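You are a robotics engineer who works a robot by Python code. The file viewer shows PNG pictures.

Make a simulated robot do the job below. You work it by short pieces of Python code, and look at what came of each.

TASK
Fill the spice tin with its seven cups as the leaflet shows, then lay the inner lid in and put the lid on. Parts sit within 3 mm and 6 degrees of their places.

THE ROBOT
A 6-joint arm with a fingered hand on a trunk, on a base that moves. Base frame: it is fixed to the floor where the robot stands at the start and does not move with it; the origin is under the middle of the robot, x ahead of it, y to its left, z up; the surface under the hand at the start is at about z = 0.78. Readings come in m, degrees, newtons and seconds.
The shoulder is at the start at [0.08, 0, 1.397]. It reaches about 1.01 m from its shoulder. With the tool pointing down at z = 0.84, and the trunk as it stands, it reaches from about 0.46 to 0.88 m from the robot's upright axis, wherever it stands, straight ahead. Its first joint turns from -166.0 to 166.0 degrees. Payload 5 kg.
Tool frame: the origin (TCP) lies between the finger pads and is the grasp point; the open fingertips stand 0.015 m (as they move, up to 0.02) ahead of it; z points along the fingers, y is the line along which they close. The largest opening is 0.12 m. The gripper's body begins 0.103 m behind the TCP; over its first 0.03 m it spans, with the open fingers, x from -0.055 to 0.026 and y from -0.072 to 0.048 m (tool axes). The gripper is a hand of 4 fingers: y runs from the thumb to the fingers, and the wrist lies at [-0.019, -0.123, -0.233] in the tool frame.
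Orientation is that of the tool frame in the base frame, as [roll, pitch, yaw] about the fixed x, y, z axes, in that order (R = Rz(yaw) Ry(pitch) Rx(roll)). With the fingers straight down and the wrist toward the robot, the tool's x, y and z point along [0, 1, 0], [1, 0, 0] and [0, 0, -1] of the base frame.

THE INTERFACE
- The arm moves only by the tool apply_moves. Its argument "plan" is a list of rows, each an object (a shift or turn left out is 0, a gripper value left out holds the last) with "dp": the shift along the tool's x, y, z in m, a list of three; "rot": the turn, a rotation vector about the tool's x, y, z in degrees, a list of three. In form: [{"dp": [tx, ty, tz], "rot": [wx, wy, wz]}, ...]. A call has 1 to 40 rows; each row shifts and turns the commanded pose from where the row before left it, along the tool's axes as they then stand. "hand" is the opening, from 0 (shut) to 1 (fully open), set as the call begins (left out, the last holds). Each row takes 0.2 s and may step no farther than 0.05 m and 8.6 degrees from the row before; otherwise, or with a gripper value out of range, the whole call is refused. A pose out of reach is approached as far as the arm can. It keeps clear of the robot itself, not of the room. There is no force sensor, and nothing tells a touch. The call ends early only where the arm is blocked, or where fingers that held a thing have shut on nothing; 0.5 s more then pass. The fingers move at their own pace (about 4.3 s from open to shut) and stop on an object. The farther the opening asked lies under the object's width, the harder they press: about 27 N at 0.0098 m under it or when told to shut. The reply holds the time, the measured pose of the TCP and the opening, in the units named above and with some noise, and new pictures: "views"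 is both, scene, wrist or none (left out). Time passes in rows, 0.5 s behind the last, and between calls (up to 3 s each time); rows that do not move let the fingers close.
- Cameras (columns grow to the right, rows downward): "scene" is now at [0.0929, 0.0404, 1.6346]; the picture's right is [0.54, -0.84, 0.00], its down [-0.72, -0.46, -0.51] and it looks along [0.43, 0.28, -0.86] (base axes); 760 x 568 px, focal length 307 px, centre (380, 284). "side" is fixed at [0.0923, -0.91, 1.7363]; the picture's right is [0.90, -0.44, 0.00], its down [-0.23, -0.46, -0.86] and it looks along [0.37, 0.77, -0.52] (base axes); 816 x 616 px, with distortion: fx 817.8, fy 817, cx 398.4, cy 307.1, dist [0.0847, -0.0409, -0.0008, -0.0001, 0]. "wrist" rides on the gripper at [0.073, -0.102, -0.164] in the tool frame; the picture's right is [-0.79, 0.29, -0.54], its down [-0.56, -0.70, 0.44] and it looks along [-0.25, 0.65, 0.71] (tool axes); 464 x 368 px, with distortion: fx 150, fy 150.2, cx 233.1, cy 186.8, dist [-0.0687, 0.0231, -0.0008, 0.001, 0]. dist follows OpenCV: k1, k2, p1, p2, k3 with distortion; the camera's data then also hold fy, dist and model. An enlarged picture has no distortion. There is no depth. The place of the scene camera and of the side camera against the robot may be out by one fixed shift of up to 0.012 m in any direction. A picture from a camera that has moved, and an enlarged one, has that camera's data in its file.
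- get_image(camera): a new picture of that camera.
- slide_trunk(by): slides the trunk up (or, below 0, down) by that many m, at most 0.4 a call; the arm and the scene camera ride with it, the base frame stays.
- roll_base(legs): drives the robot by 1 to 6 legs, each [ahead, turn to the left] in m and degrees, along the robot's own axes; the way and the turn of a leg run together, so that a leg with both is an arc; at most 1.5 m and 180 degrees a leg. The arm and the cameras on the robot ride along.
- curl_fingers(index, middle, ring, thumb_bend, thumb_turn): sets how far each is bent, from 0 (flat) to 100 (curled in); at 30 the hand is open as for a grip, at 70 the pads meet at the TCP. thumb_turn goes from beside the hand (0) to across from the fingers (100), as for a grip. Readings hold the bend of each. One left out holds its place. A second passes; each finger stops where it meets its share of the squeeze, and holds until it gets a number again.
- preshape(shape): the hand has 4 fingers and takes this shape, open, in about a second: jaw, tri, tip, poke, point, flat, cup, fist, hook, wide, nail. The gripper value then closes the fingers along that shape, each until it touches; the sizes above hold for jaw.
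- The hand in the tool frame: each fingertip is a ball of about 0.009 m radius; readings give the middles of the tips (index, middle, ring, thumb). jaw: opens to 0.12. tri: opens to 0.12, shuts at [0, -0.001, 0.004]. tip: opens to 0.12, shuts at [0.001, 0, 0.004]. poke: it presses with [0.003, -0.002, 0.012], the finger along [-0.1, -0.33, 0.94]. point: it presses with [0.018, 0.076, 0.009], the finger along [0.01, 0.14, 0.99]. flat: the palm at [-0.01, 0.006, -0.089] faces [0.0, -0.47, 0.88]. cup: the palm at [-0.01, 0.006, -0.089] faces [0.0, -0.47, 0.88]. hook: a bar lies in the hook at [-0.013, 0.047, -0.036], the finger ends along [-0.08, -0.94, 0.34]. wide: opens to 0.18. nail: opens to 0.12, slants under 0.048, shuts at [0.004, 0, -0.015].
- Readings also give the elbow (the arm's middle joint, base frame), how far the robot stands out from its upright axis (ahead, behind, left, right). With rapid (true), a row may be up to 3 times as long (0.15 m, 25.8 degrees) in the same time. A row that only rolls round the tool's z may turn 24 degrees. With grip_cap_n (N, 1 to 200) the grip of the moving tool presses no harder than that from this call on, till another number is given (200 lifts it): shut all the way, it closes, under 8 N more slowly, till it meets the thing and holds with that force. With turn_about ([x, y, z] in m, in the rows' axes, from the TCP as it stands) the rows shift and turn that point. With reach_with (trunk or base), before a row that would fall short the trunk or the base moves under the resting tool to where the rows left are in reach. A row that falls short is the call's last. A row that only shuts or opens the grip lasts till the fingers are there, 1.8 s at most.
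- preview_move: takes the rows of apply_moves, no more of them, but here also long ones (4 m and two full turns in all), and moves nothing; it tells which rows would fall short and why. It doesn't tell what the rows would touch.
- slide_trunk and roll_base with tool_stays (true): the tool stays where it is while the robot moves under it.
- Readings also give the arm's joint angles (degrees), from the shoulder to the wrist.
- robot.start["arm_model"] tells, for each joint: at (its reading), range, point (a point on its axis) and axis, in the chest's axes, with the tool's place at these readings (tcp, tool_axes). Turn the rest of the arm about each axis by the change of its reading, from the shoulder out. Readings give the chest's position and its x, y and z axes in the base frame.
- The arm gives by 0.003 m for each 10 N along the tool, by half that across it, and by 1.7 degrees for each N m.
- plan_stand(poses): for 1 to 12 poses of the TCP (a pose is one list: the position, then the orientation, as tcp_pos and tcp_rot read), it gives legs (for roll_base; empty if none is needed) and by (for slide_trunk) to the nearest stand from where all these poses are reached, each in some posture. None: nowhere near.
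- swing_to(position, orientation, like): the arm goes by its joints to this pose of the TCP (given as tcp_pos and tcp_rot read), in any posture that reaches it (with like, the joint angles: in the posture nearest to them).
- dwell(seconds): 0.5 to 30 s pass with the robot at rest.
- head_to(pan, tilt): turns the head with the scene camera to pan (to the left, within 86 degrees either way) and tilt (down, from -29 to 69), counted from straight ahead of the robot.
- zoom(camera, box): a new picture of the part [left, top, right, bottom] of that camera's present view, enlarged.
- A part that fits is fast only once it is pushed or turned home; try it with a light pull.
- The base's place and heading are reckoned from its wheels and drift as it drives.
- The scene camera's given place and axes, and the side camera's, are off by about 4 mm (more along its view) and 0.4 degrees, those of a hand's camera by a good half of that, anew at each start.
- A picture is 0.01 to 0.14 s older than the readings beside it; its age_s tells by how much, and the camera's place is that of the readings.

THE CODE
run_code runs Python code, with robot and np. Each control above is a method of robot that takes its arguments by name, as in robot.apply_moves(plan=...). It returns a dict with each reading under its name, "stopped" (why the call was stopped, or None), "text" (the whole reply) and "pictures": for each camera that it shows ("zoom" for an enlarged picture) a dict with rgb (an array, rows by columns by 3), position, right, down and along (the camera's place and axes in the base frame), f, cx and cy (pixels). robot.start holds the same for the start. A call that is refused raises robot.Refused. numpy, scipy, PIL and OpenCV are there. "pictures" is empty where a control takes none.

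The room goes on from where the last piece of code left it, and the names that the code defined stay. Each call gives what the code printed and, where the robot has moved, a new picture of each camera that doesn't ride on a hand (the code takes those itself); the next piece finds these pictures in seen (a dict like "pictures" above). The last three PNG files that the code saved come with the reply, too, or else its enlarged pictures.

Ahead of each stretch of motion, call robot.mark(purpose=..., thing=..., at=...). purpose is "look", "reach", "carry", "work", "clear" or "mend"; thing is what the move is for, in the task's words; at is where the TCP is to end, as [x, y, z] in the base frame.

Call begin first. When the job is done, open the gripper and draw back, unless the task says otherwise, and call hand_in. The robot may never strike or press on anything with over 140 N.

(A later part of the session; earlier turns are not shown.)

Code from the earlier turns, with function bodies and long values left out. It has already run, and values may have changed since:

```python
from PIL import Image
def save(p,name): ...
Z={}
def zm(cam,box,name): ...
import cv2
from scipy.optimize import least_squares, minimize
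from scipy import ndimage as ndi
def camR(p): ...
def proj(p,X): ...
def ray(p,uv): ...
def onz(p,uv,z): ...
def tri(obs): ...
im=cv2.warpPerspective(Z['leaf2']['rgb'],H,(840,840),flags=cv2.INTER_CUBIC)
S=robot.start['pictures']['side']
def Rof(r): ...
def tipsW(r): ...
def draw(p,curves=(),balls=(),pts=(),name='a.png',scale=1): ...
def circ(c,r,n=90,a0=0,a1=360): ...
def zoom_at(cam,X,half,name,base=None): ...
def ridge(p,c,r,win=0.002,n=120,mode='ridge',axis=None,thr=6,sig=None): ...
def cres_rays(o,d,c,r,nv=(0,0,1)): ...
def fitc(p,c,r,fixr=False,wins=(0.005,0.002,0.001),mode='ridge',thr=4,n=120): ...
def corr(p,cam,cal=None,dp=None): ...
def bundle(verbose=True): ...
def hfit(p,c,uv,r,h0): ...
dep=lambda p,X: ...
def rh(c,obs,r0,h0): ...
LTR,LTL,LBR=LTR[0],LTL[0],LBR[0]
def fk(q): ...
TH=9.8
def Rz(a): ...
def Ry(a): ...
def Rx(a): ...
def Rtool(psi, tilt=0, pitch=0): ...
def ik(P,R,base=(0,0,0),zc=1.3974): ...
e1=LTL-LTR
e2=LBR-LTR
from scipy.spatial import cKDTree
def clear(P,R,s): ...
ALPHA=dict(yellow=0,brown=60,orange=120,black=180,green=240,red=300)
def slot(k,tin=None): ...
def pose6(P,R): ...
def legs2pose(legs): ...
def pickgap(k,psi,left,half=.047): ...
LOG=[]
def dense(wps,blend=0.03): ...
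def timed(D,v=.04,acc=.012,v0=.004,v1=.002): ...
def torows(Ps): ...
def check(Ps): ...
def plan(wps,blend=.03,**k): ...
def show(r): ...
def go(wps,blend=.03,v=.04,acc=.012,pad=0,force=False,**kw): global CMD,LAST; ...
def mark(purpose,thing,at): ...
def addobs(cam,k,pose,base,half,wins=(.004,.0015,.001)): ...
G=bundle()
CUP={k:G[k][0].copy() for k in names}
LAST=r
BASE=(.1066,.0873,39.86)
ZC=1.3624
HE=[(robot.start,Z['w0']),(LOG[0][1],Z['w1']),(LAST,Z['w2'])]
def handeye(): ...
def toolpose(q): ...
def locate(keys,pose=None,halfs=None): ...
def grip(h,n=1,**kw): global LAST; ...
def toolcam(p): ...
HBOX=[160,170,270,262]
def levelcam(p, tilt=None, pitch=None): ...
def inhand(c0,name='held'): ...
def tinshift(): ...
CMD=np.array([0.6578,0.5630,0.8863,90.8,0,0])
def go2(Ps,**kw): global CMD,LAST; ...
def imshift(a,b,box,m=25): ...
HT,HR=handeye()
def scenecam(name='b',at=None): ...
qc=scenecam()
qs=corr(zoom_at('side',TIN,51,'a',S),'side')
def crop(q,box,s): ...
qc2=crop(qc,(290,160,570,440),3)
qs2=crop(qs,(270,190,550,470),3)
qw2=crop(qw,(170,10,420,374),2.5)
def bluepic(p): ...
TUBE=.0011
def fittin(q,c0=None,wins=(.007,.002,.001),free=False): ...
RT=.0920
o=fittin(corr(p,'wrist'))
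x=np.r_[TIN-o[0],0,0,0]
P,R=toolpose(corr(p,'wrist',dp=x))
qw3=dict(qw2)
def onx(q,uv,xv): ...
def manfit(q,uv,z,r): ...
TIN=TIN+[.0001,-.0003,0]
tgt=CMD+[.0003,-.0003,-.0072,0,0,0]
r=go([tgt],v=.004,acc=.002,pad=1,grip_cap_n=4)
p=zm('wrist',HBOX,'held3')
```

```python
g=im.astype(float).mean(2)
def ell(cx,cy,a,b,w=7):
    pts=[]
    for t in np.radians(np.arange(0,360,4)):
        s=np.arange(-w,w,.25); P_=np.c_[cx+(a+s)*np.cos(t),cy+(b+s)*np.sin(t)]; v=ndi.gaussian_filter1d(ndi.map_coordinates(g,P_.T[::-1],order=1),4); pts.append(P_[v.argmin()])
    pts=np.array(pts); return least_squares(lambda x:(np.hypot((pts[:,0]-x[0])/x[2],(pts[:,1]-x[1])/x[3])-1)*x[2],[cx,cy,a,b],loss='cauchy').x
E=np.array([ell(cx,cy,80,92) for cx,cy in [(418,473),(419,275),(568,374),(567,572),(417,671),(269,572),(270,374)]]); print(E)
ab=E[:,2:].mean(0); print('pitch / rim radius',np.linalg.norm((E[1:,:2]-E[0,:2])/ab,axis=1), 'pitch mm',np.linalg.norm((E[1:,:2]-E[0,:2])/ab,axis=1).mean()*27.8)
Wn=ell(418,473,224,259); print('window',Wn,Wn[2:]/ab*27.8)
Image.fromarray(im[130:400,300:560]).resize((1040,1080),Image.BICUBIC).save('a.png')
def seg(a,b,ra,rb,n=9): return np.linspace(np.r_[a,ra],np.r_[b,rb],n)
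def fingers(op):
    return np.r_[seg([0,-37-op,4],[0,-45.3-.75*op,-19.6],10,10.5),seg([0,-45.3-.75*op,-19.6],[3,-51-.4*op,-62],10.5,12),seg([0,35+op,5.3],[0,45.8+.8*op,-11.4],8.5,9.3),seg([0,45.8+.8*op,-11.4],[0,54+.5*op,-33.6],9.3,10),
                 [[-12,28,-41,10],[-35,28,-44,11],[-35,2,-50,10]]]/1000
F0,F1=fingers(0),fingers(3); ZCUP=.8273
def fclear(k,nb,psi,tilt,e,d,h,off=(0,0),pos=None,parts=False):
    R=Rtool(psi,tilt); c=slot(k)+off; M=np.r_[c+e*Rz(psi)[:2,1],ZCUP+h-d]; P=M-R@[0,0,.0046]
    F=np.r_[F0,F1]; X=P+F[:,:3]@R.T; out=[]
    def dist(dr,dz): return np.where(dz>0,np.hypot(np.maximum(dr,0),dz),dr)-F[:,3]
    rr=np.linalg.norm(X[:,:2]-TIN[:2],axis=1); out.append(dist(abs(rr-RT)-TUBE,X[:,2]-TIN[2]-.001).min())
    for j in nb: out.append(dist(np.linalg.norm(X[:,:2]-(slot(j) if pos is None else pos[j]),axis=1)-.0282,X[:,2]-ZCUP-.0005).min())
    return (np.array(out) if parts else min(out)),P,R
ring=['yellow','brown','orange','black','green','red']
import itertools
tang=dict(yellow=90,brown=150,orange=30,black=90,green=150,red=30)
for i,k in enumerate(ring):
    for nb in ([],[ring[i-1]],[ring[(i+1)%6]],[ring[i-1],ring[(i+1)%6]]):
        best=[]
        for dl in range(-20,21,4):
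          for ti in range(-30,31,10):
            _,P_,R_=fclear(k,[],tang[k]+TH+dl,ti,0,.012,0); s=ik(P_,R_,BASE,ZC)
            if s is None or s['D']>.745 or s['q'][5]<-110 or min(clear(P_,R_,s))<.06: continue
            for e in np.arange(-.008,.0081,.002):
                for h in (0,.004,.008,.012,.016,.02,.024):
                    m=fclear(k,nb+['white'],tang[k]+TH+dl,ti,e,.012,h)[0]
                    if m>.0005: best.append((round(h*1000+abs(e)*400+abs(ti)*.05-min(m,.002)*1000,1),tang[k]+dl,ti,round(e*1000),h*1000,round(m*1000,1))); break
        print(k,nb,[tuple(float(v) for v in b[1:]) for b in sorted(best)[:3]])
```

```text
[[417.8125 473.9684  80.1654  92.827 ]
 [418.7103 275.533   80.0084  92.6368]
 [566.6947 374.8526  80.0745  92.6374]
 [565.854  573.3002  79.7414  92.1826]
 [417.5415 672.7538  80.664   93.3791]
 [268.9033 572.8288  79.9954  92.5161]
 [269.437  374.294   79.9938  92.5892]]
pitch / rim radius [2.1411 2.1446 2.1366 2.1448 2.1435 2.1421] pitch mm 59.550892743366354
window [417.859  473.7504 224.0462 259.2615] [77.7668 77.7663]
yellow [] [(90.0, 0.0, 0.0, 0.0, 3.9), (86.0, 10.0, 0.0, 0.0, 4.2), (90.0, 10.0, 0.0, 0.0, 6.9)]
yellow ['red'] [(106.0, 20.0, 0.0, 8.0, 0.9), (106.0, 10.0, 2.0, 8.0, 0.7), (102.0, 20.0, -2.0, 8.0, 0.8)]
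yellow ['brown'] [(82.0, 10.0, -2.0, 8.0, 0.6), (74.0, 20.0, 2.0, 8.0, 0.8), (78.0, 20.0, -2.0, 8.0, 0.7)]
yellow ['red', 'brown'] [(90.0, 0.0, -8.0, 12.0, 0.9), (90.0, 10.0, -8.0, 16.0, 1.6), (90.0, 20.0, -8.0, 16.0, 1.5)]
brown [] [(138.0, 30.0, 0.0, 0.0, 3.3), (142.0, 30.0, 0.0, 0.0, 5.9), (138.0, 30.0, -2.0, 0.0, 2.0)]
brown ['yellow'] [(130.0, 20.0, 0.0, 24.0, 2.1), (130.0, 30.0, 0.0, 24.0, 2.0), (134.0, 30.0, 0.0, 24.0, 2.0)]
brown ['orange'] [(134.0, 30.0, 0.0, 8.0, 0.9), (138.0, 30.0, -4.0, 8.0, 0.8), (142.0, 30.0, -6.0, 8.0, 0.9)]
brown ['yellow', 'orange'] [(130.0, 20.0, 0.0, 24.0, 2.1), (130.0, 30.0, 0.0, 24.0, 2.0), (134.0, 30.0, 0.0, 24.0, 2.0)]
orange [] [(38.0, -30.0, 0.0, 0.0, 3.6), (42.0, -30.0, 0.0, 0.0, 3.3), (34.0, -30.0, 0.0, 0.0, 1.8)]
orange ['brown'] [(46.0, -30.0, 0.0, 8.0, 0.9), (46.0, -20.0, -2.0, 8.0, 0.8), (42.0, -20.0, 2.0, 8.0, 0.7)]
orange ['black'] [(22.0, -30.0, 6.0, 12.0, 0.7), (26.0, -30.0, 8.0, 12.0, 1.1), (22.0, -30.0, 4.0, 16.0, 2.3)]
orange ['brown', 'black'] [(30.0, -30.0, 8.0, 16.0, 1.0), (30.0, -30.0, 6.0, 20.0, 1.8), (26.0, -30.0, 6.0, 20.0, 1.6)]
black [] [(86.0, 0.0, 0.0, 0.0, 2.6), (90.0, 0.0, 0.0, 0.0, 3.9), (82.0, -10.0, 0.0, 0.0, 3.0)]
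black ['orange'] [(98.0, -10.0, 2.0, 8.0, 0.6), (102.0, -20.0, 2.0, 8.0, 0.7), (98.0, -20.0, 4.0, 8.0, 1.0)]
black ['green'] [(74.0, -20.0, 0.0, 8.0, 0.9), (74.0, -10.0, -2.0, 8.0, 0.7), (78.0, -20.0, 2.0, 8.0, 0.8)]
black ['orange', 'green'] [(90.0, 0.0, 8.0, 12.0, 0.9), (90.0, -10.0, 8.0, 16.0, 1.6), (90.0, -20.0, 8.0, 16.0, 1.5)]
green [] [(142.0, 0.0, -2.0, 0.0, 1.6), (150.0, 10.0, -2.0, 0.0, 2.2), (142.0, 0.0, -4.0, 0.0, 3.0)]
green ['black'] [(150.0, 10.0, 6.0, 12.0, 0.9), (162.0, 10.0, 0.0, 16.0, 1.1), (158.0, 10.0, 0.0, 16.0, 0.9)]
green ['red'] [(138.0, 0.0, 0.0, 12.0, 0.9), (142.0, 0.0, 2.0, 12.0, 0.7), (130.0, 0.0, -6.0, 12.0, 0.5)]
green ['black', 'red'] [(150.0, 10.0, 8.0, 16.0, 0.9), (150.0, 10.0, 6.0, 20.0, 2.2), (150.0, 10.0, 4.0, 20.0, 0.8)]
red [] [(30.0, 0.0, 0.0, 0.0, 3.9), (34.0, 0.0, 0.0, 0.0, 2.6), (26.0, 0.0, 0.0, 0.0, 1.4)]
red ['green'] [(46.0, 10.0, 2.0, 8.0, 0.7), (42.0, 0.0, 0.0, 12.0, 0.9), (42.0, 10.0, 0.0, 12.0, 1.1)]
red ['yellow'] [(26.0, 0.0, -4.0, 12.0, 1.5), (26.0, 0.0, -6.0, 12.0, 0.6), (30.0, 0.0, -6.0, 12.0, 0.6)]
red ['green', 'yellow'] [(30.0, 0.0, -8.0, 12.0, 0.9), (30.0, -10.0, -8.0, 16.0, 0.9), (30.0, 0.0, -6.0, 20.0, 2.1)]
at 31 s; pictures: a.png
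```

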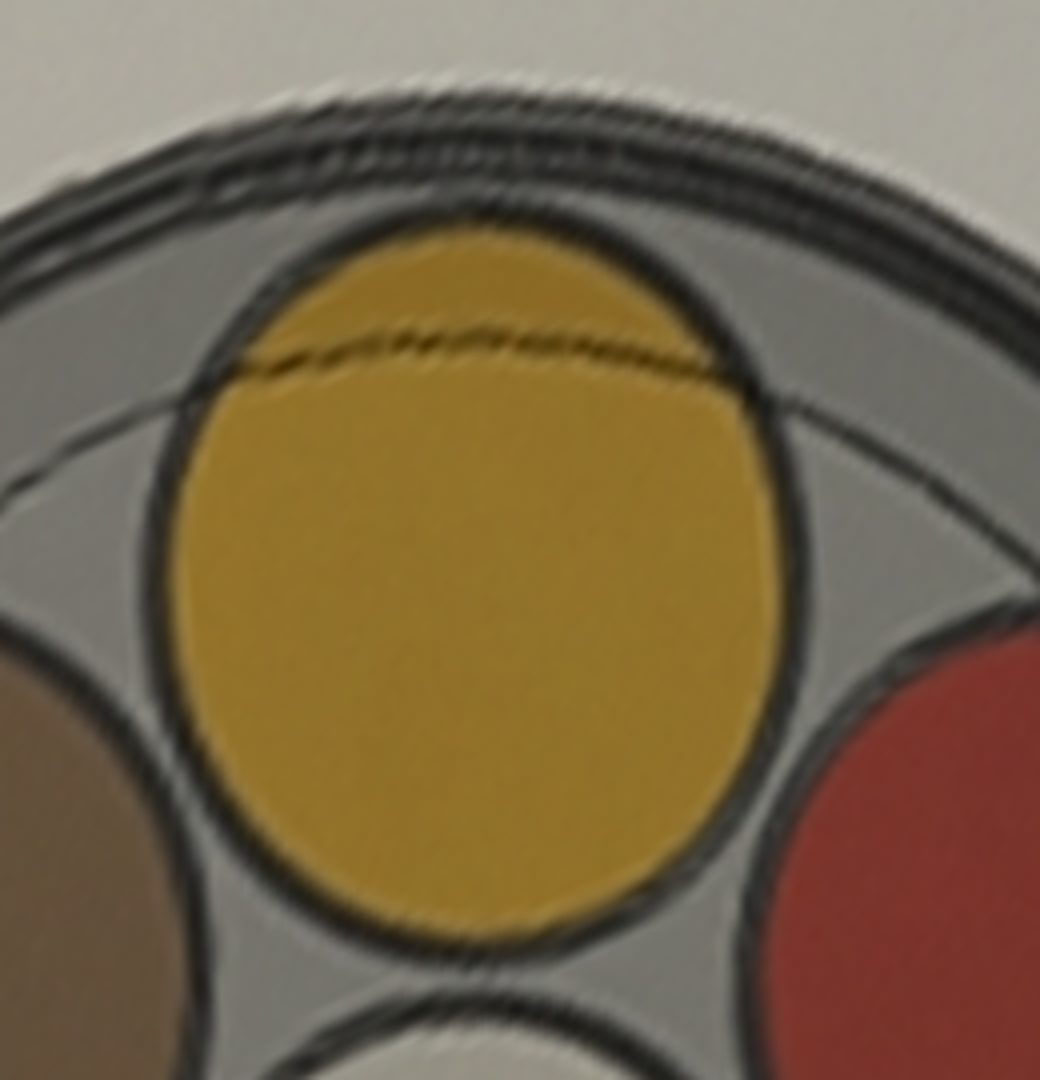

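```python
PITCH=.0594
pw_=corr([r for c,r in LOG if r['t']==24.9][0]['pictures']['wrist'],'wrist')
SUP=onz(pw_,[(125,175),(85,248.5)],.785); print('support foot, plate corner',SUP)
f_=((SUP[0]-LBR)@e1)/(e1@e1); A_=LBR+f_*e1; B_=LTR+f_*e1
LP2=np.array([A_+s*(B_-A_)+t*(SUP[0]-A_) for s in np.linspace(0,1,25) for t in np.linspace(0,1,20) if s+t<=1.001])
LP=np.array([LTR+s*e1+t*e2 for s in np.linspace(0,1,85) for t in np.linspace(0,1,60)])
POST=np.r_[np.linspace([.622,-.047,.78],[.622,-.047,.955],30),np.linspace([.636,-.172,.78],[.636,-.172,.955],30)]
LT=cKDTree(np.r_[LP,LP2,POST+[.012,0,0],POST-[.012,0,0]])
HS=np.array([[x_,y_,z_,.024] for x_ in(-.038,-.015,.006) for y_,z_ in[(-.05,-.135),(-.02,-.118),(.01,-.1),(.04,-.082),(-.045,-.095)]]+[[-.02,-.08,-.177,.04],[-.02,-.1,-.205,.04],[.077,-.112,-.175,.025]])
HS=np.r_[HS,fingers(10)]
def check(Ps,quiet=False):
    qs=[];cl=[];Ds=[]
    for p in Ps:
        R=Rtool(*p[3:]); s=ik(p[:3],R,BASE,ZC)
        if s is None: print('  unreachable',p); return False
        qs.append(s['q']); Ds.append(s['D'])
        cl.append([clear(p[:3],R,s)[0]-.043,(LT.query(p[:3]+HS[:,:3]@R.T)[0]-HS[:,3]).min()])
    qs=np.array(qs); cl=np.array(cl)
    print('  rows',len(Ps)-1,'q2min %.0f q4max %.0f q6min %.0f Dmax %.3f'%(qs[:,1].min(),qs[:,3].max(),qs[:,5].min(),max(Ds)),'net clearance forearm,hand',cl.min(0),cl.argmin(0))
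    return qs[:,3].max()<146 and qs[:,5].min()>-113.5 and cl.min()>.015
def tcp_for(c,zrim,d,psi,tilt,e=0):
    R=Rtool(psi,tilt); return np.r_[np.r_[np.array(c[:2])+e*Rz(psi)[:2,1],zrim-d]-R@[0.0002,0,.0046],psi,tilt,0]
def up(p,z): q=np.array(p,float); q[2]=z; return q
pk=tcp_for(CUP['brown'],.8293,.015,115,30)
wps=[up(CMD,.87),[.65,.37,.88,100,15],up(pk,.865),pk]
Ps=plan(wps,blend=[.02,.1,.02]); print(check(Ps)); print(robot.preview_move(plan=torows(Ps))['text'])
pl=tcp_for(slot('brown'),ZCUP,.015,140+TH,30)
Ps2=timed(dense([pk,up(pk,.89),[.64,.37,.89,130,30,0],up(pl,.88),pl],[.02,.1,.01])); print(check(Ps2)); print(fclear('brown',['white'],140+TH,30,0,.015,0,parts=True)[0])
print(robot.preview_move(plan=torows(np.r_[Ps[::2],Ps2[::2],Ps2[-1:]]))['text'])
```

```text
support foot, plate corner [[0.5187 0.5326 0.785 ]
 [0.5452 0.4505 0.785 ]]
  rows 15 q2min -14 q4max 128 q6min -99 Dmax 0.673 net clearance forearm,hand [0.0471 0.0345] [ 2 13]
True
every row is in reach
fingertips at the last pose, as now bent (base frame): [[0.459, 0.377, 0.816], [0.451, 0.332, 0.884], [0.466, 0.335, 0.903], [0.487, 0.311, 0.817]]
  rows 17 q2min -14 q4max 131 q6min -105 Dmax 0.738 net clearance forearm,hand [0.0493 0.0326] [16  3]
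True
[0.0043 0.019 ]
every row is in reach
fingertips at the last pose, as now bent (base frame): [[0.649, 0.644, 0.812], [0.669, 0.602, 0.88], [0.679, 0.613, 0.899], [0.71, 0.606, 0.813]]
at 31 s; pictures: scene, side
```

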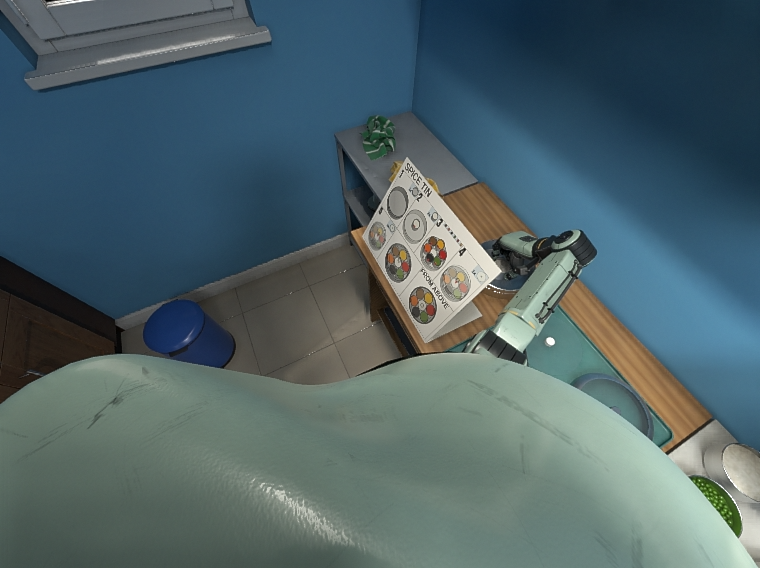

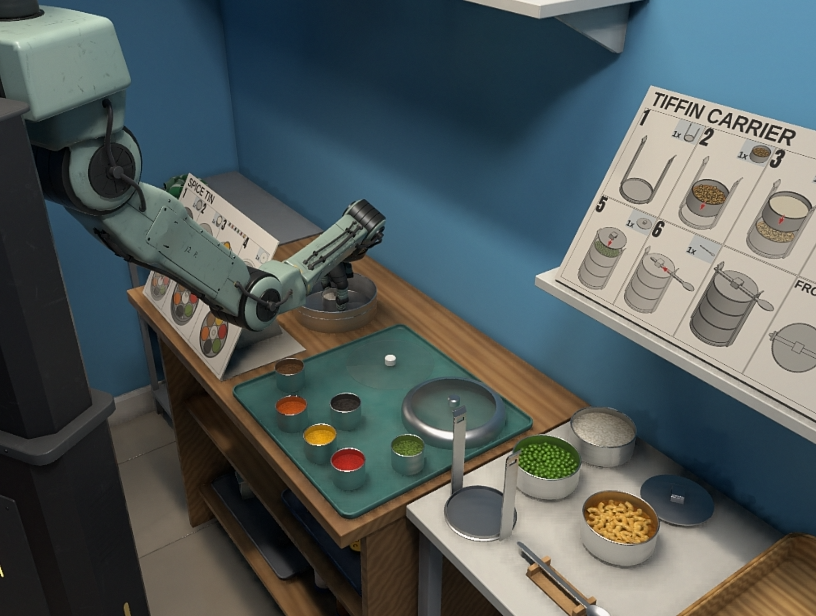

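```python
mark('clear','white cup',up(CMD,.87))
r=grip(.059/.12)
p=zm('wrist',HBOX,'rel'); draw(p,name='rel.png',scale=2); print('cup',imshift(Z['held3'],p,(250,100,310,145)))
mark('reach','brown cup',pk)
r=go2(plan([up(CMD,.872),[.65,.37,.88,100,15],up(pk,.855)],blend=[.02,.1]),hand=.6)
def wcam(name='tmp',at=None,half=46):
    p=zm('wrist',HBOX,name) if at is None else zoom_at('wrist',at,half,name)
    R=Rtool(*CMD[3:]); q=dict(p); q['position']=CMD[:3]+R@HT; q['right'],q['down'],q['along']=HR@R.T; return q   # camera as the commanded pose has it
def seecup(k,c0=None,name='cup',wins=(.005,.0015,.001)):
    c0=CUP[k] if c0 is None else c0; q=wcam(name,c0,40); c,r_,uv,e=fitc(q,c0,.0278,fixr=True,wins=wins,thr=3,n=180); print(k,'seen minus map',(c-c0)*1000,len(uv),round(e*1000,2)); draw(q,curves=[circ(c-[0,0,.0408],.028)],pts=uv,name=name+'.png',scale=2); return c
P,R,x,ob6=locate(['brown','tin','orange','black'],6)
c=seecup('brown')
qs=corr(zoom_at('side',TIN,51,'a',S),'side'); o=fittin(qs); print('tin',(o[0]-TIN)*1000,len(o[2])); draw(qs,curves=[circ(np.r_[TIN[:2],ZCUP],.0278,40)],name='a.png')
```

```text
t 32.8 stopped None tcp [0.6576, 0.5695, 0.8167] err mm [-1.2  5.   0.9] rot err [-0.1  0.3  0. ] w 0.0588
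   tips [[0.0004, 0.0387, 0.0044], [-0.0108, -0.0048, -0.0602], [-0.0334, -0.008, -0.069], [0.0014, -0.0402, 0.004]] q [9.0, 33.2, 0.0, 64.2, 32.1, -78.9, -60.8] chest [0.1066, 0.0874, 1.3629]
   bend [49.0, 95.0, 97.0, 50.0, 100.0]
cup (np.float64(-0.56), np.float64(0.56), 0.99)
  rows 14 q2min -13 q4max 128 q6min -99 Dmax 0.673 net clearance forearm,hand [0.0471 0.0341] [ 2 13]
t 36.0 stopped None tcp [0.4718, 0.346, 0.858] err mm [-0.2  5.2  3. ] rot err [-0.33  0.29  0.1 ] w 0.071
   tips [[-0.0007, 0.0448, 0.0052], [-0.0106, -0.0045, -0.0565], [-0.0333, -0.0074, -0.0657], [-0.0007, -0.0456, 0.0039]] q [28.5, -12.7, 0.0, 128.4, 42.8, -94.8, -101.9] chest [0.1064, 0.0874, 1.3629]
   brown [-0.6  2.4  0. ] 110 0.00024
   orange [-0.2  2.2  0. ] 98 0.00022
cam corr [-0.0149 -2.0583 -0.4396] [ 0.072  -0.0638 -0.23  ] 
true tcp [0.4714 0.3436 0.8558] minus CMD [-0.5347  2.7944  0.8208] rot [-0.234   0.3043 -0.1853]
brown seen minus map [-0.0107 -3.4496  0.    ] 175 0.23
tin [ 0.162  -0.3362  0.    ] 180
at 36 s; pictures: scene, side, tmp.png, cup.png, a.png
```

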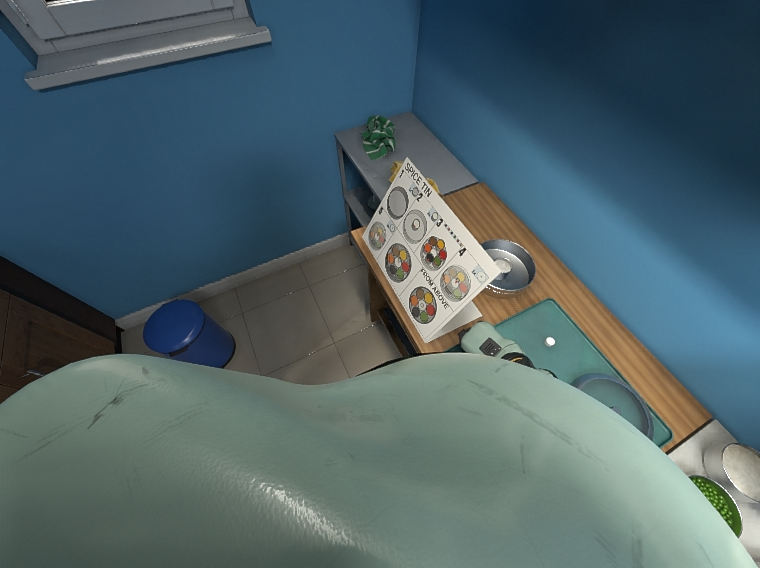

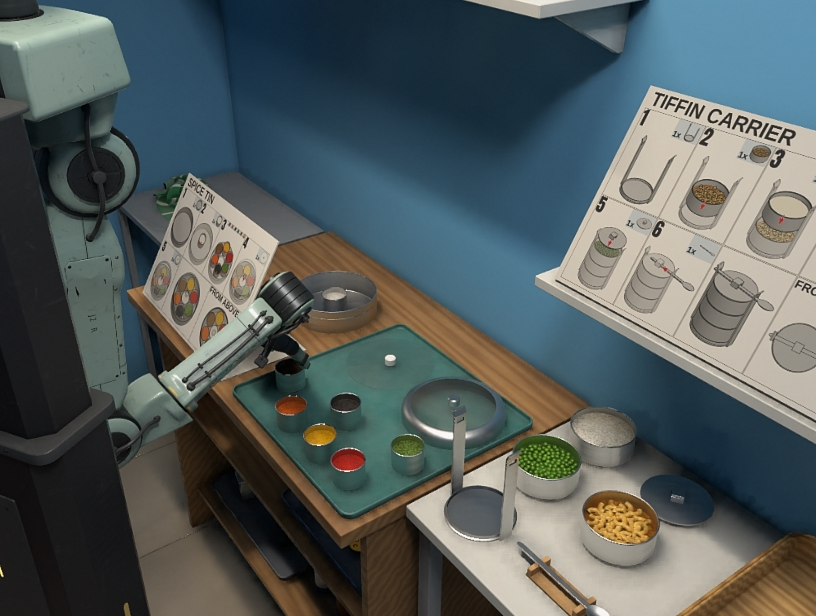

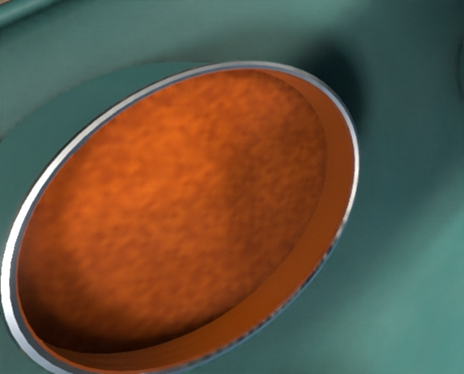

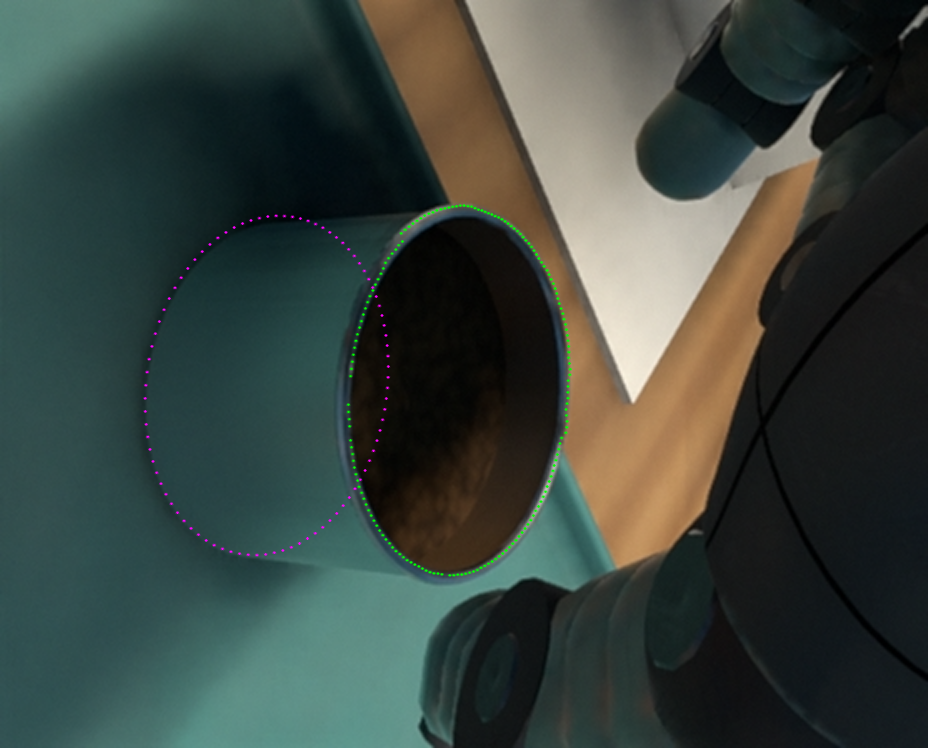

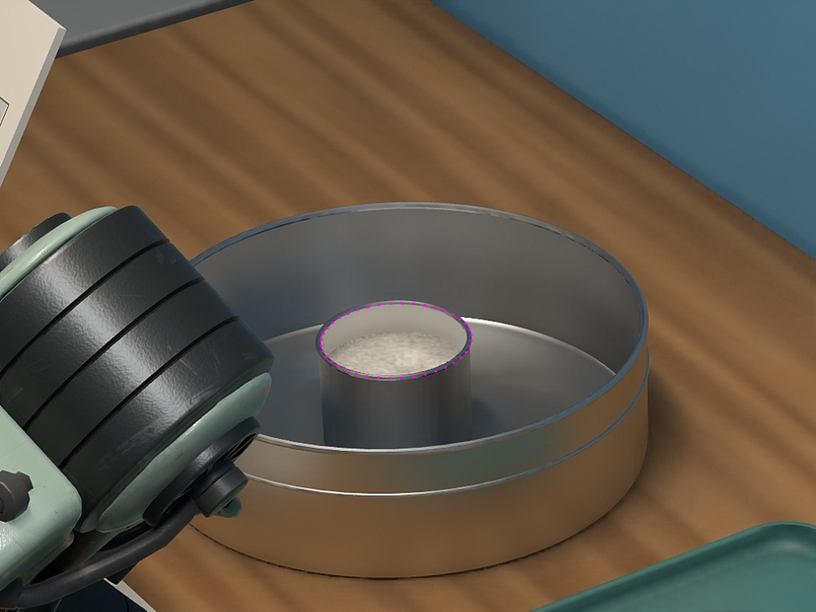

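```python
HT,HR=handeye(); print(HT)
P,R,x,ob6=locate(['brown','orange'],6)
CMD[:3]=P
c=seecup('brown')
pk=tcp_for((c+CUP['brown'])/2,.8293,.015,115,30); pk[:2]+=.0005*Rz(115)[:2,0]
r=go2(plan([pk],v=.015))
r=grip(0,grip_cap_n=8)
P,R,x,_=locate(['orange'])
cin=inhand(np.r_[(Rz(-115)@(CUP['brown']-CMD[:3]))[:2],.8293-CMD[2]],'held0')
p=zoom_at('side',CUP['brown'],51,'a',S)
```

```text
[ 0.0724 -0.0966 -0.1631]
   brown [-0.6  2.4  0. ] 110 0.00024
   orange [-0.2  2.1  0. ] 98 0.00022
cam corr [-0.0143 -2.0497 -0.4435] [ 0.0725 -0.0625 -0.2336] 
true tcp [0.4714 0.3437 0.8562] minus CMD [-0.5435  2.8992  1.1713] rot [-0.2311  0.2945 -0.1834]
brown seen minus map [0.1467 0.1617 0.    ] 170 0.2
  rows 4 q2min -14 q4max 128 q6min -94 Dmax 0.428 net clearance forearm,hand [0.2122 0.0315] [4 0]
t 37.1 stopped None tcp [0.4711, 0.342, 0.8176] err mm [-0.7  0.6 -0.8] rot err [-0.17  0.36  0.2 ] w 0.071
   tips [[-0.0007, 0.0448, 0.0052], [-0.0106, -0.0045, -0.0565], [-0.0333, -0.0074, -0.0657], [-0.0007, -0.0456, 0.0039]] q [29.3, -14.3, 0.0, 123.0, 42.9, -90.3, -107.1] chest [0.1066, 0.0874, 1.3629]
t 38.8 stopped None tcp [0.4701, 0.3424, 0.8186] err mm [-1.7  1.   0.2] rot err [-0.25  0.33  0.15] w 0.0499
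   tips [[0.0003, 0.0346, 0.0053], [-0.0115, -0.0043, -0.0628], [-0.0328, -0.008, -0.0726], [0.0, -0.0355, 0.0032]] q [29.3, -14.3, 0.0, 123.1, 42.9, -90.3, -107.1] chest [0.1065, 0.0873, 1.3629]
   bend [52.0, 97.0, 99.0, 53.0, 100.0]
   orange [0.4 2.4 0. ] 91 0.0002
cam corr [-0.4255 -2.3486  0.2164] [-0.0615 -0.0084 -0.0136] 
true tcp [0.4713 0.3397 0.8189] minus CMD [-0.5282 -1.6525  0.5561] rot [-0.1864  0.3097  0.005 ]
in hand (level) mm [ 0.2987 -1.6352 10.9163] 80 0.29 | free [ 2.0361 -3.5212  9.6327] tilt [-0.625  -0.9897]
at 39 s; pictures: scene, side, tmp.png, held0.png, a.png
```

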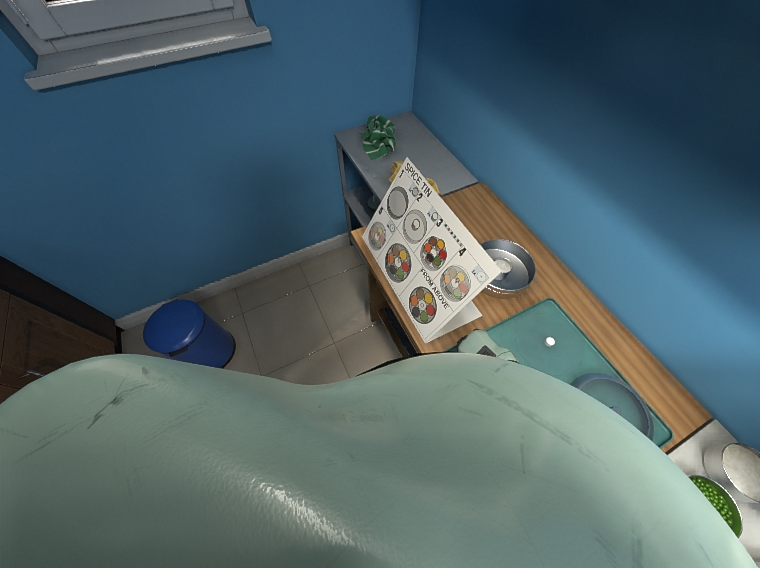

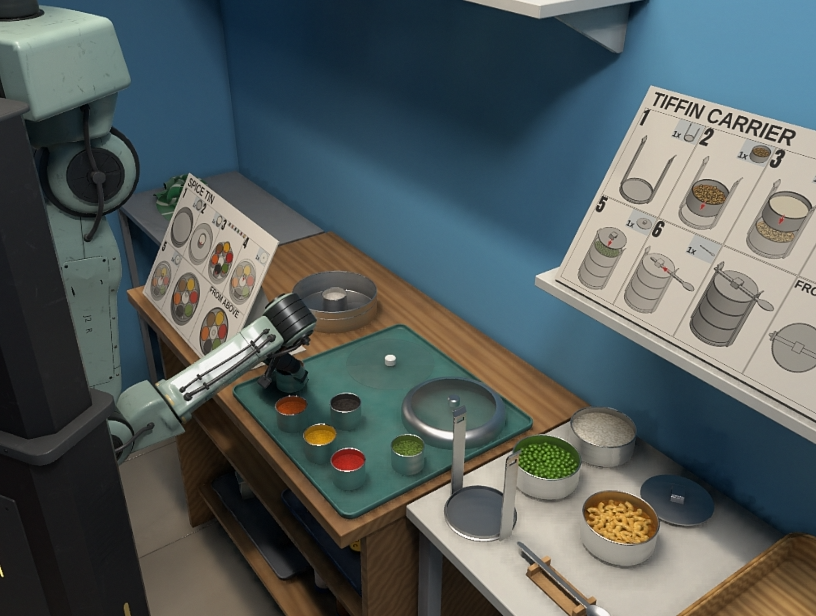

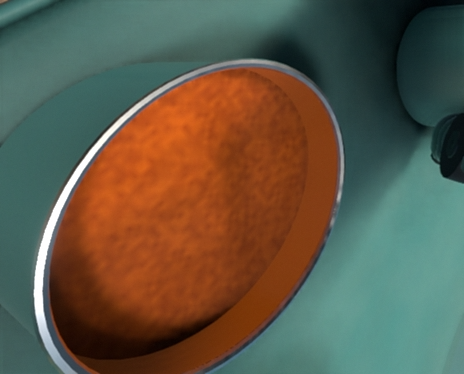

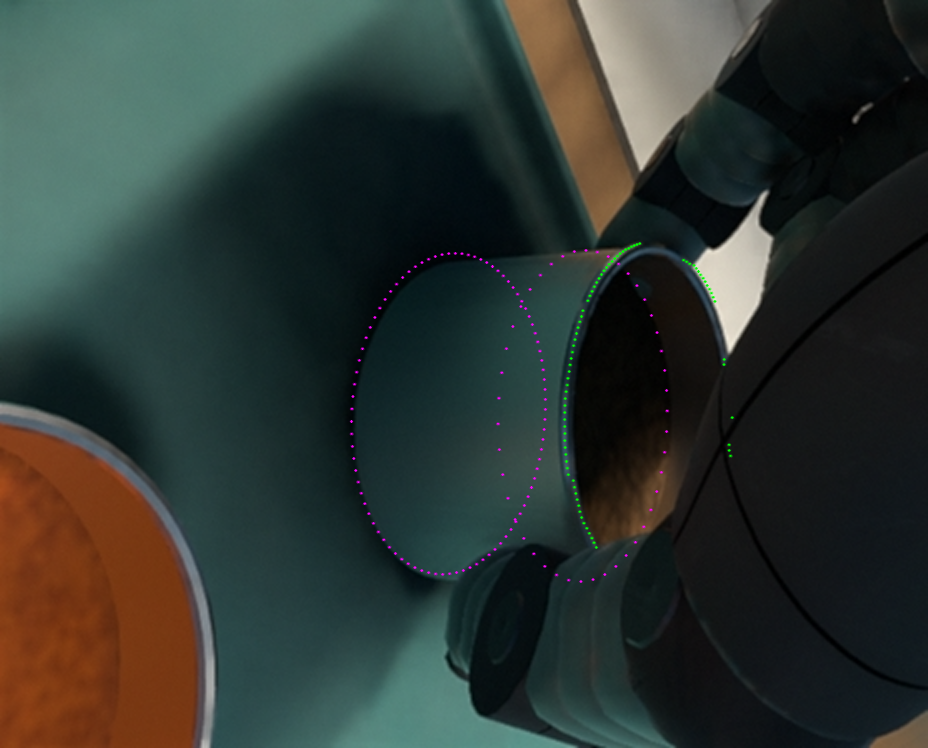

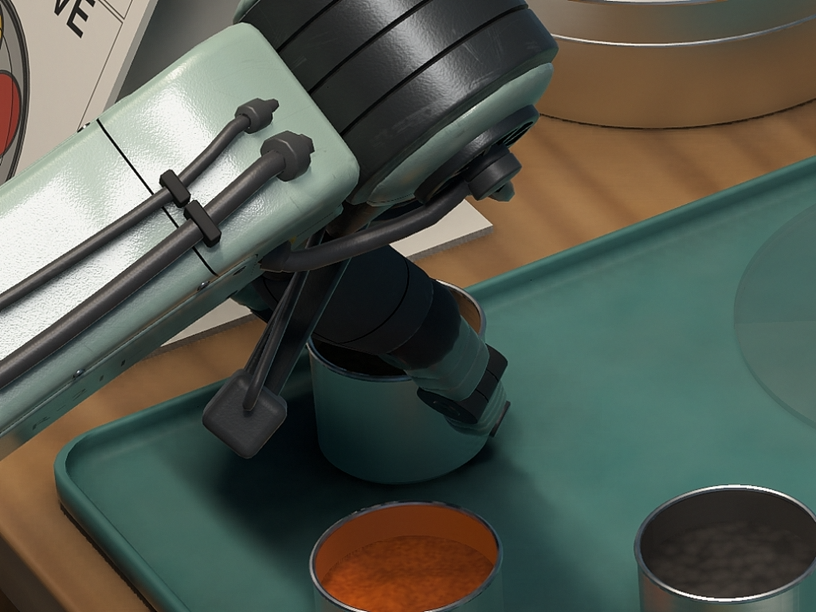

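```python
CMD[:3]+=[-.0003,-.001,.0003]
cin=np.array([-.0005,-.0015,.0105]); Z['ref']=Z['held0']
def place_tcp(k,psi,cin,h=0,off=(0,0)): return np.r_[np.r_[slot(k)+off,ZCUP+h]-Rz(psi)@cin,psi,CMD[4],0]
pl=place_tcp('brown',140+TH,cin)
mark('carry','brown cup',pl)
r=go2(plan([up(CMD,.865),[.64,.37,.885,130,30,0],up(pl,.876)],blend=[.025,.1],v=.035,acc=.009,v1=.001))
def seetin(name='over'):
    q=wcam(name,TIN,80); o=fittin(q); print('tin seen minus map',(o[0]-TIN)*1000,len(o[2]),round(o[3]*1000,2)); draw(q,pts=o[2],name=name+'.png',scale=2); return o[0],q
ct,q=seetin()
c1=inhand(cin,'held1')
p=zoom_at('side',TIN+[0,.03,.02],51,'a',S)
```

```text
rows 17 q2min -15 q4max 128 q6min -104 Dmax 0.714 net clearance forearm,hand [0.0517 0.0349] [17  2]
t 42.7 stopped None tcp [0.6796, 0.6226, 0.8739] err mm [ 0.9  1.1 -2.1] rot err [-0.39  0.53 -0.05] w 0.0497
   tips [[-0.0006, 0.0354, 0.0046], [-0.0106, -0.003, -0.0695], [-0.0343, -0.0041, -0.0778], [-0.0016, -0.0361, 0.0039]] q [9.3, 46.0, 0.0, 46.8, 46.1, -89.2, -128.3] chest [0.1067, 0.0877, 1.3629]
tin seen minus map [-0.8471  3.8101  0.    ] 90 0.22
in hand (level) mm [-0.7854 -1.7478 10.5   ] 95 0.27 | free [-0.3619 -2.3468 10.2111] tilt [-0.4547 -0.1659]
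at 43 s; pictures: scene, side, over.png, held1.png, a.png
```

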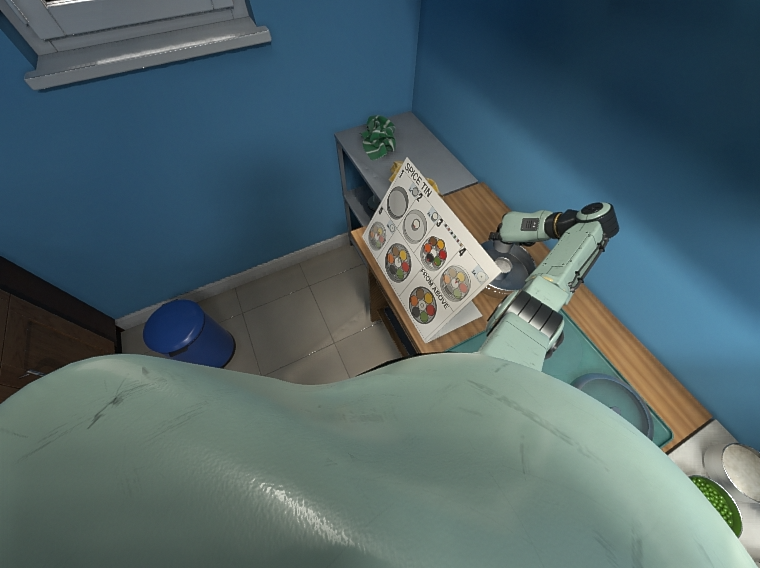

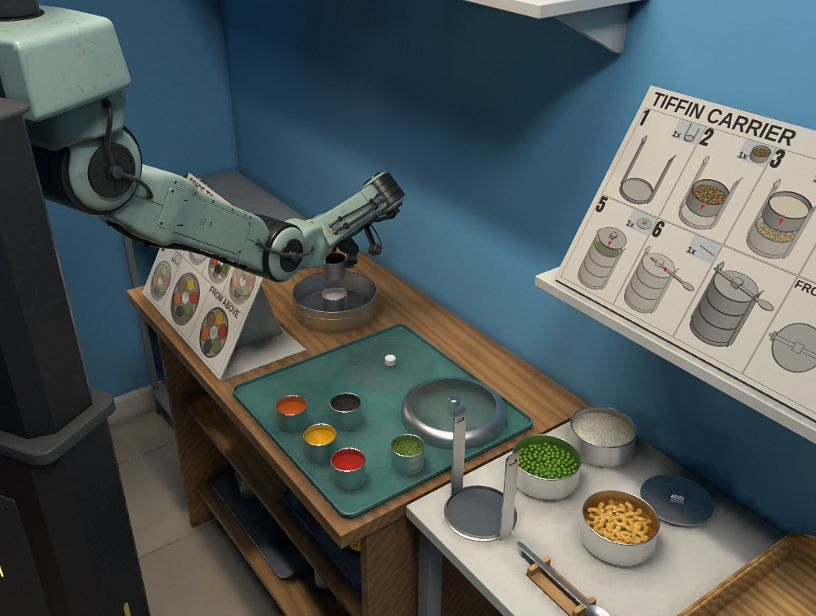

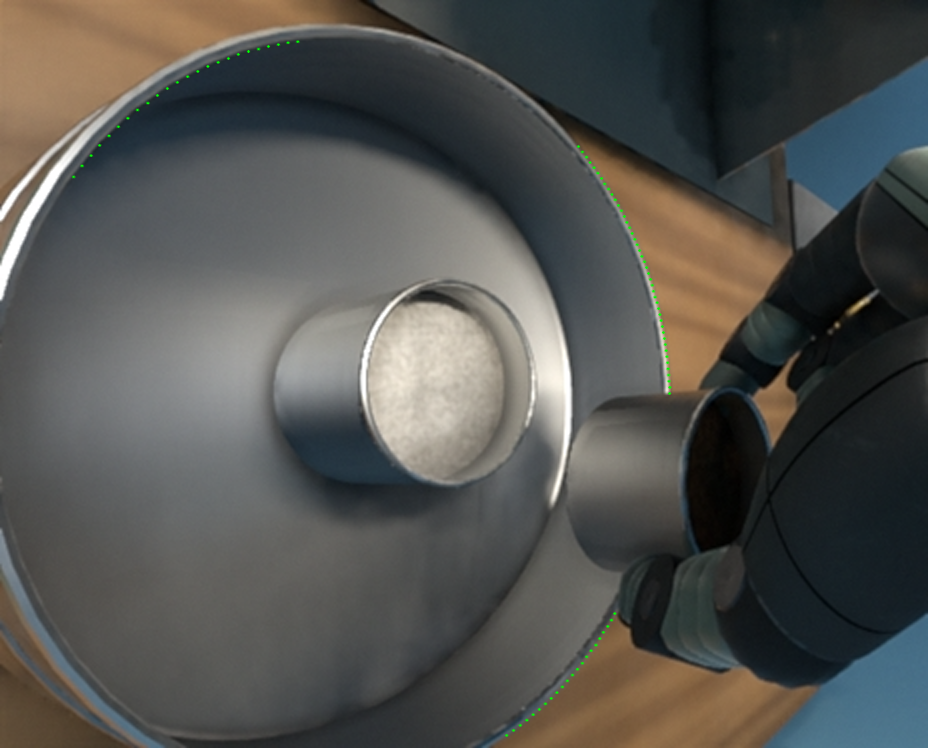

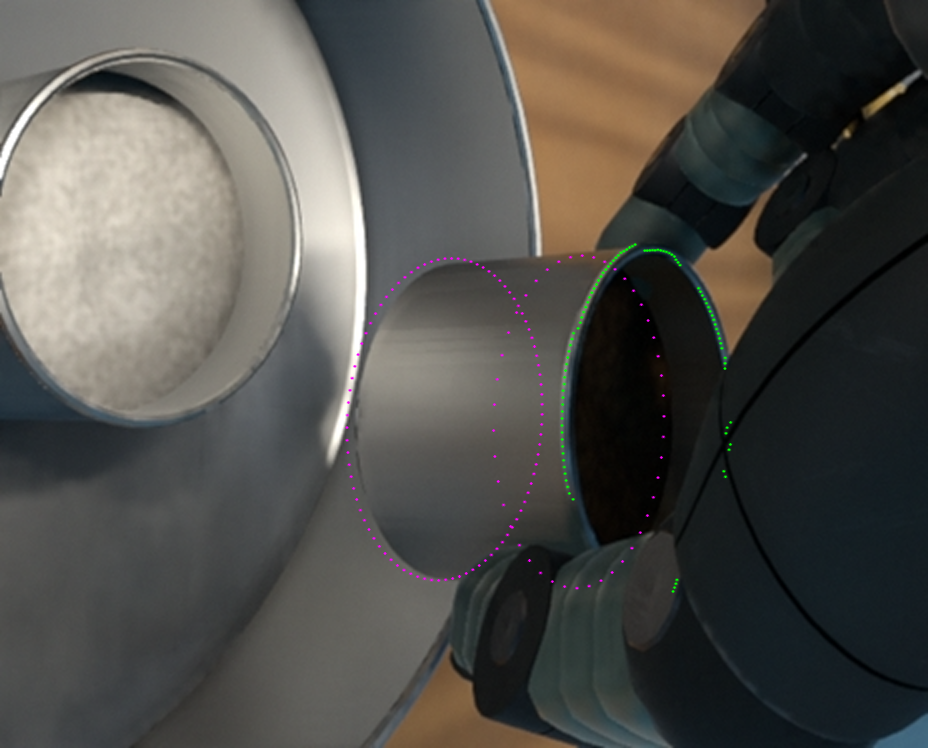

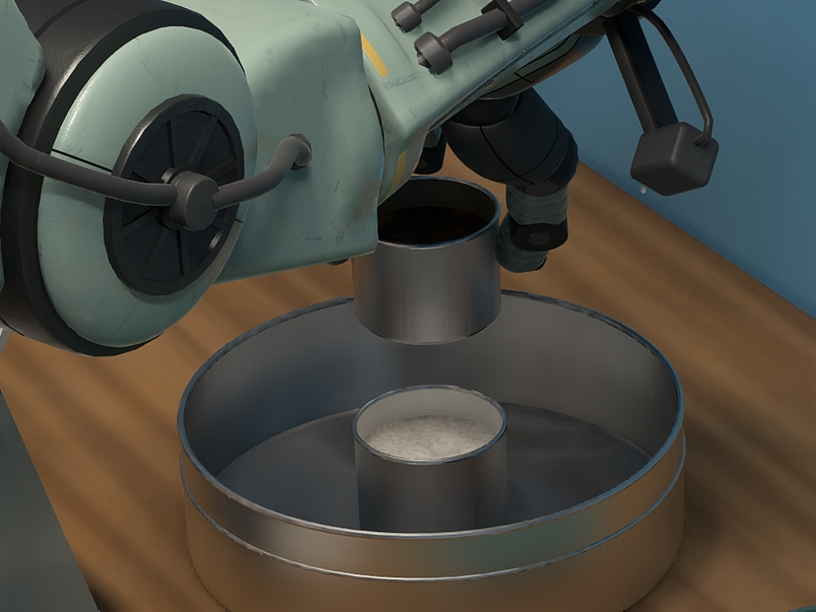

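```python
def grads(p,sig=.8):
    a=np.log(p['rgb'].astype(np.float32)+25); return [(ndi.gaussian_filter(a[...,i],sig,order=(0,1)),ndi.gaussian_filter(a[...,i],sig,order=(1,0))) for i in range(3)]
def escore(q,gr,c,r,tube,n=150,sides=(1,-1),arc=None):
    a=np.linspace(0,2*np.pi,n,endpoint=False); e=np.c_[np.cos(a),np.sin(a),0*a]; t=np.c_[-e[:,1],e[:,0],0*a]; X=c+r*e
    d=X-q['position']; m=np.cross(t,d); m/=np.linalg.norm(m,axis=1)[:,None]; m*=np.sign(np.sum(m*e,1))[:,None]
    if arc=='front': k=np.sum(d*e,1)<0; X,m,t=X[k],m[k],t[k]
    tt=proj(q,X+1e-4*t)-proj(q,X); tt/=np.linalg.norm(tt,axis=1)[:,None]; s=0
    for sd_ in sides:
        uv=proj(q,X+sd_*tube*m).T[::-1]; gn=0; gt=0
        for gx,gy in gr:
            ax,ay=ndi.map_coordinates(gx,uv,order=1),ndi.map_coordinates(gy,uv,order=1); gn=gn+(ax*tt[:,1]-ay*tt[:,0])**2; gt=gt+(ax*tt[:,0]+ay*tt[:,1])**2
        s+=np.sqrt(np.maximum(np.sqrt(gn)-2*np.sqrt(gt),0)).sum()
    return s/n
def findrim(q,c0,r=.0278,tube=.0009,rng=.005,gr=None):
    gr=gr or grads(q); c0=np.array(c0,float); f=lambda x:-escore(q,gr,c0+np.r_[x,0]*.001,r,tube,n=240 if r>.05 else 120)
    g=np.arange(-rng*1000,rng*1000+.01,.6); best=min(((f((a,b)),a,b) for a in g for b in g))
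    s=minimize(f,best[1:],method='Nelder-Mead',options=dict(xatol=.02,fatol=1e-4,initial_simplex=np.array(best[1:])+[[0,0],[.4,0],[0,.4]]))
    return c0+np.r_[s.x,0]*.001,-s.fun
def rims(q,c,r=.0278,tube=.0009): return circ(c,r,60 if r<.05 else 140)
def findtin(q,c0=None,rng=.006): return findrim(q,TIN if c0 is None else c0,RT,TUBE,rng)
OFF=np.array([0,.003,0])   # readings minus map near the tin
def rcam(name,at=None,half=46):
    p=zm('wrist',HBOX,name) if at is None else zoom_at('wrist',at+OFF,half,name); return corr(p,'wrist',dp=np.r_[-OFF,0,0,0])
def rel(k,c,t=None):
    t=TIN if t is None else t; d=c[:2]-slot(k,t)
    return np.round(d*1000,1) if k=='white' else (np.round(d*1000,1),'rad,tan',np.round((Rz(-ALPHA[k]-TH)[:2,:2]@d)*1000,1))
def survey(k,zrim,others=('white',),side=True):
    q=rcam('over',TIN,92); ct,s=findtin(q); P,R=toolpose(q); print('tin seen',np.round((ct-TIN)*1000,1),round(s,2),'tcp-CMD',np.round((P-(ct-TIN)-CMD[:3])*1000,1))
    cv=[rims(q,ct,RT)]
    for j in others:
        c,s=findrim(q,np.r_[slot(j,ct),ZCUP],rng=.004); cv.append(rims(q,c)); print(' ',j,rel(j,c,ct),round(s,2))
    q2=rcam('held1'); c,s=findrim(q2,np.r_[(P+Rz(CMD[3])@cin)[:2],zrim if zrim else P[2]+cin[2]]); print('held',k,rel(k,c,ct),'z',round(c[2],4),round(s,2),'in hand',np.round(Rz(-CMD[3])@(c-P)*1000,1))
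    draw(q,curves=cv+[rims(q,c)],name='over.png',scale=2); draw(q2,curves=[rims(q2,c),circ(c-[0,0,.0403],.0277,60)],name='held1.png',scale=2)
    if side:
        qs=corr(zoom_at('side',TIN+[0,0,.01],51,'a',S),'side'); ts,s=findtin(qs,rng=.002); c2,s2=findrim(qs,c-ct+ts,rng=.003); print('side: tin',np.round((ts-TIN)*1000,1),round(s,2),'held',rel(k,c2,ts),round(s2,2))
        draw(qs,curves=[rims(qs,c-ct+ts),circ(c-ct+ts-[0,0,.0403],.0277,40)],name='a.png')
    return c-ct+TIN
c=survey('brown',None)
print(LAST['tcp_pos'])
```

```text
tin seen [-0.5 -1.6  0. ] 0.68 tcp-CMD [ 1.4  0.8 -3.4]
  white [-1.5  0.4] 0.69
held brown (array([2. , 2.7]), 'rad,tan', array([ 3.3, -0.9])) z 0.8831 0.51 in hand [ 0.  -3.5 10.5]
side: tin [-0.2 -0.7  0. ] 0.73 held (array([2.8, 3.7]), 'rad,tan', array([ 4.4, -1.4])) 0.65
[0.6796, 0.6226, 0.8739]
at 43 s; pictures: over.png, held1.png, a.png
```

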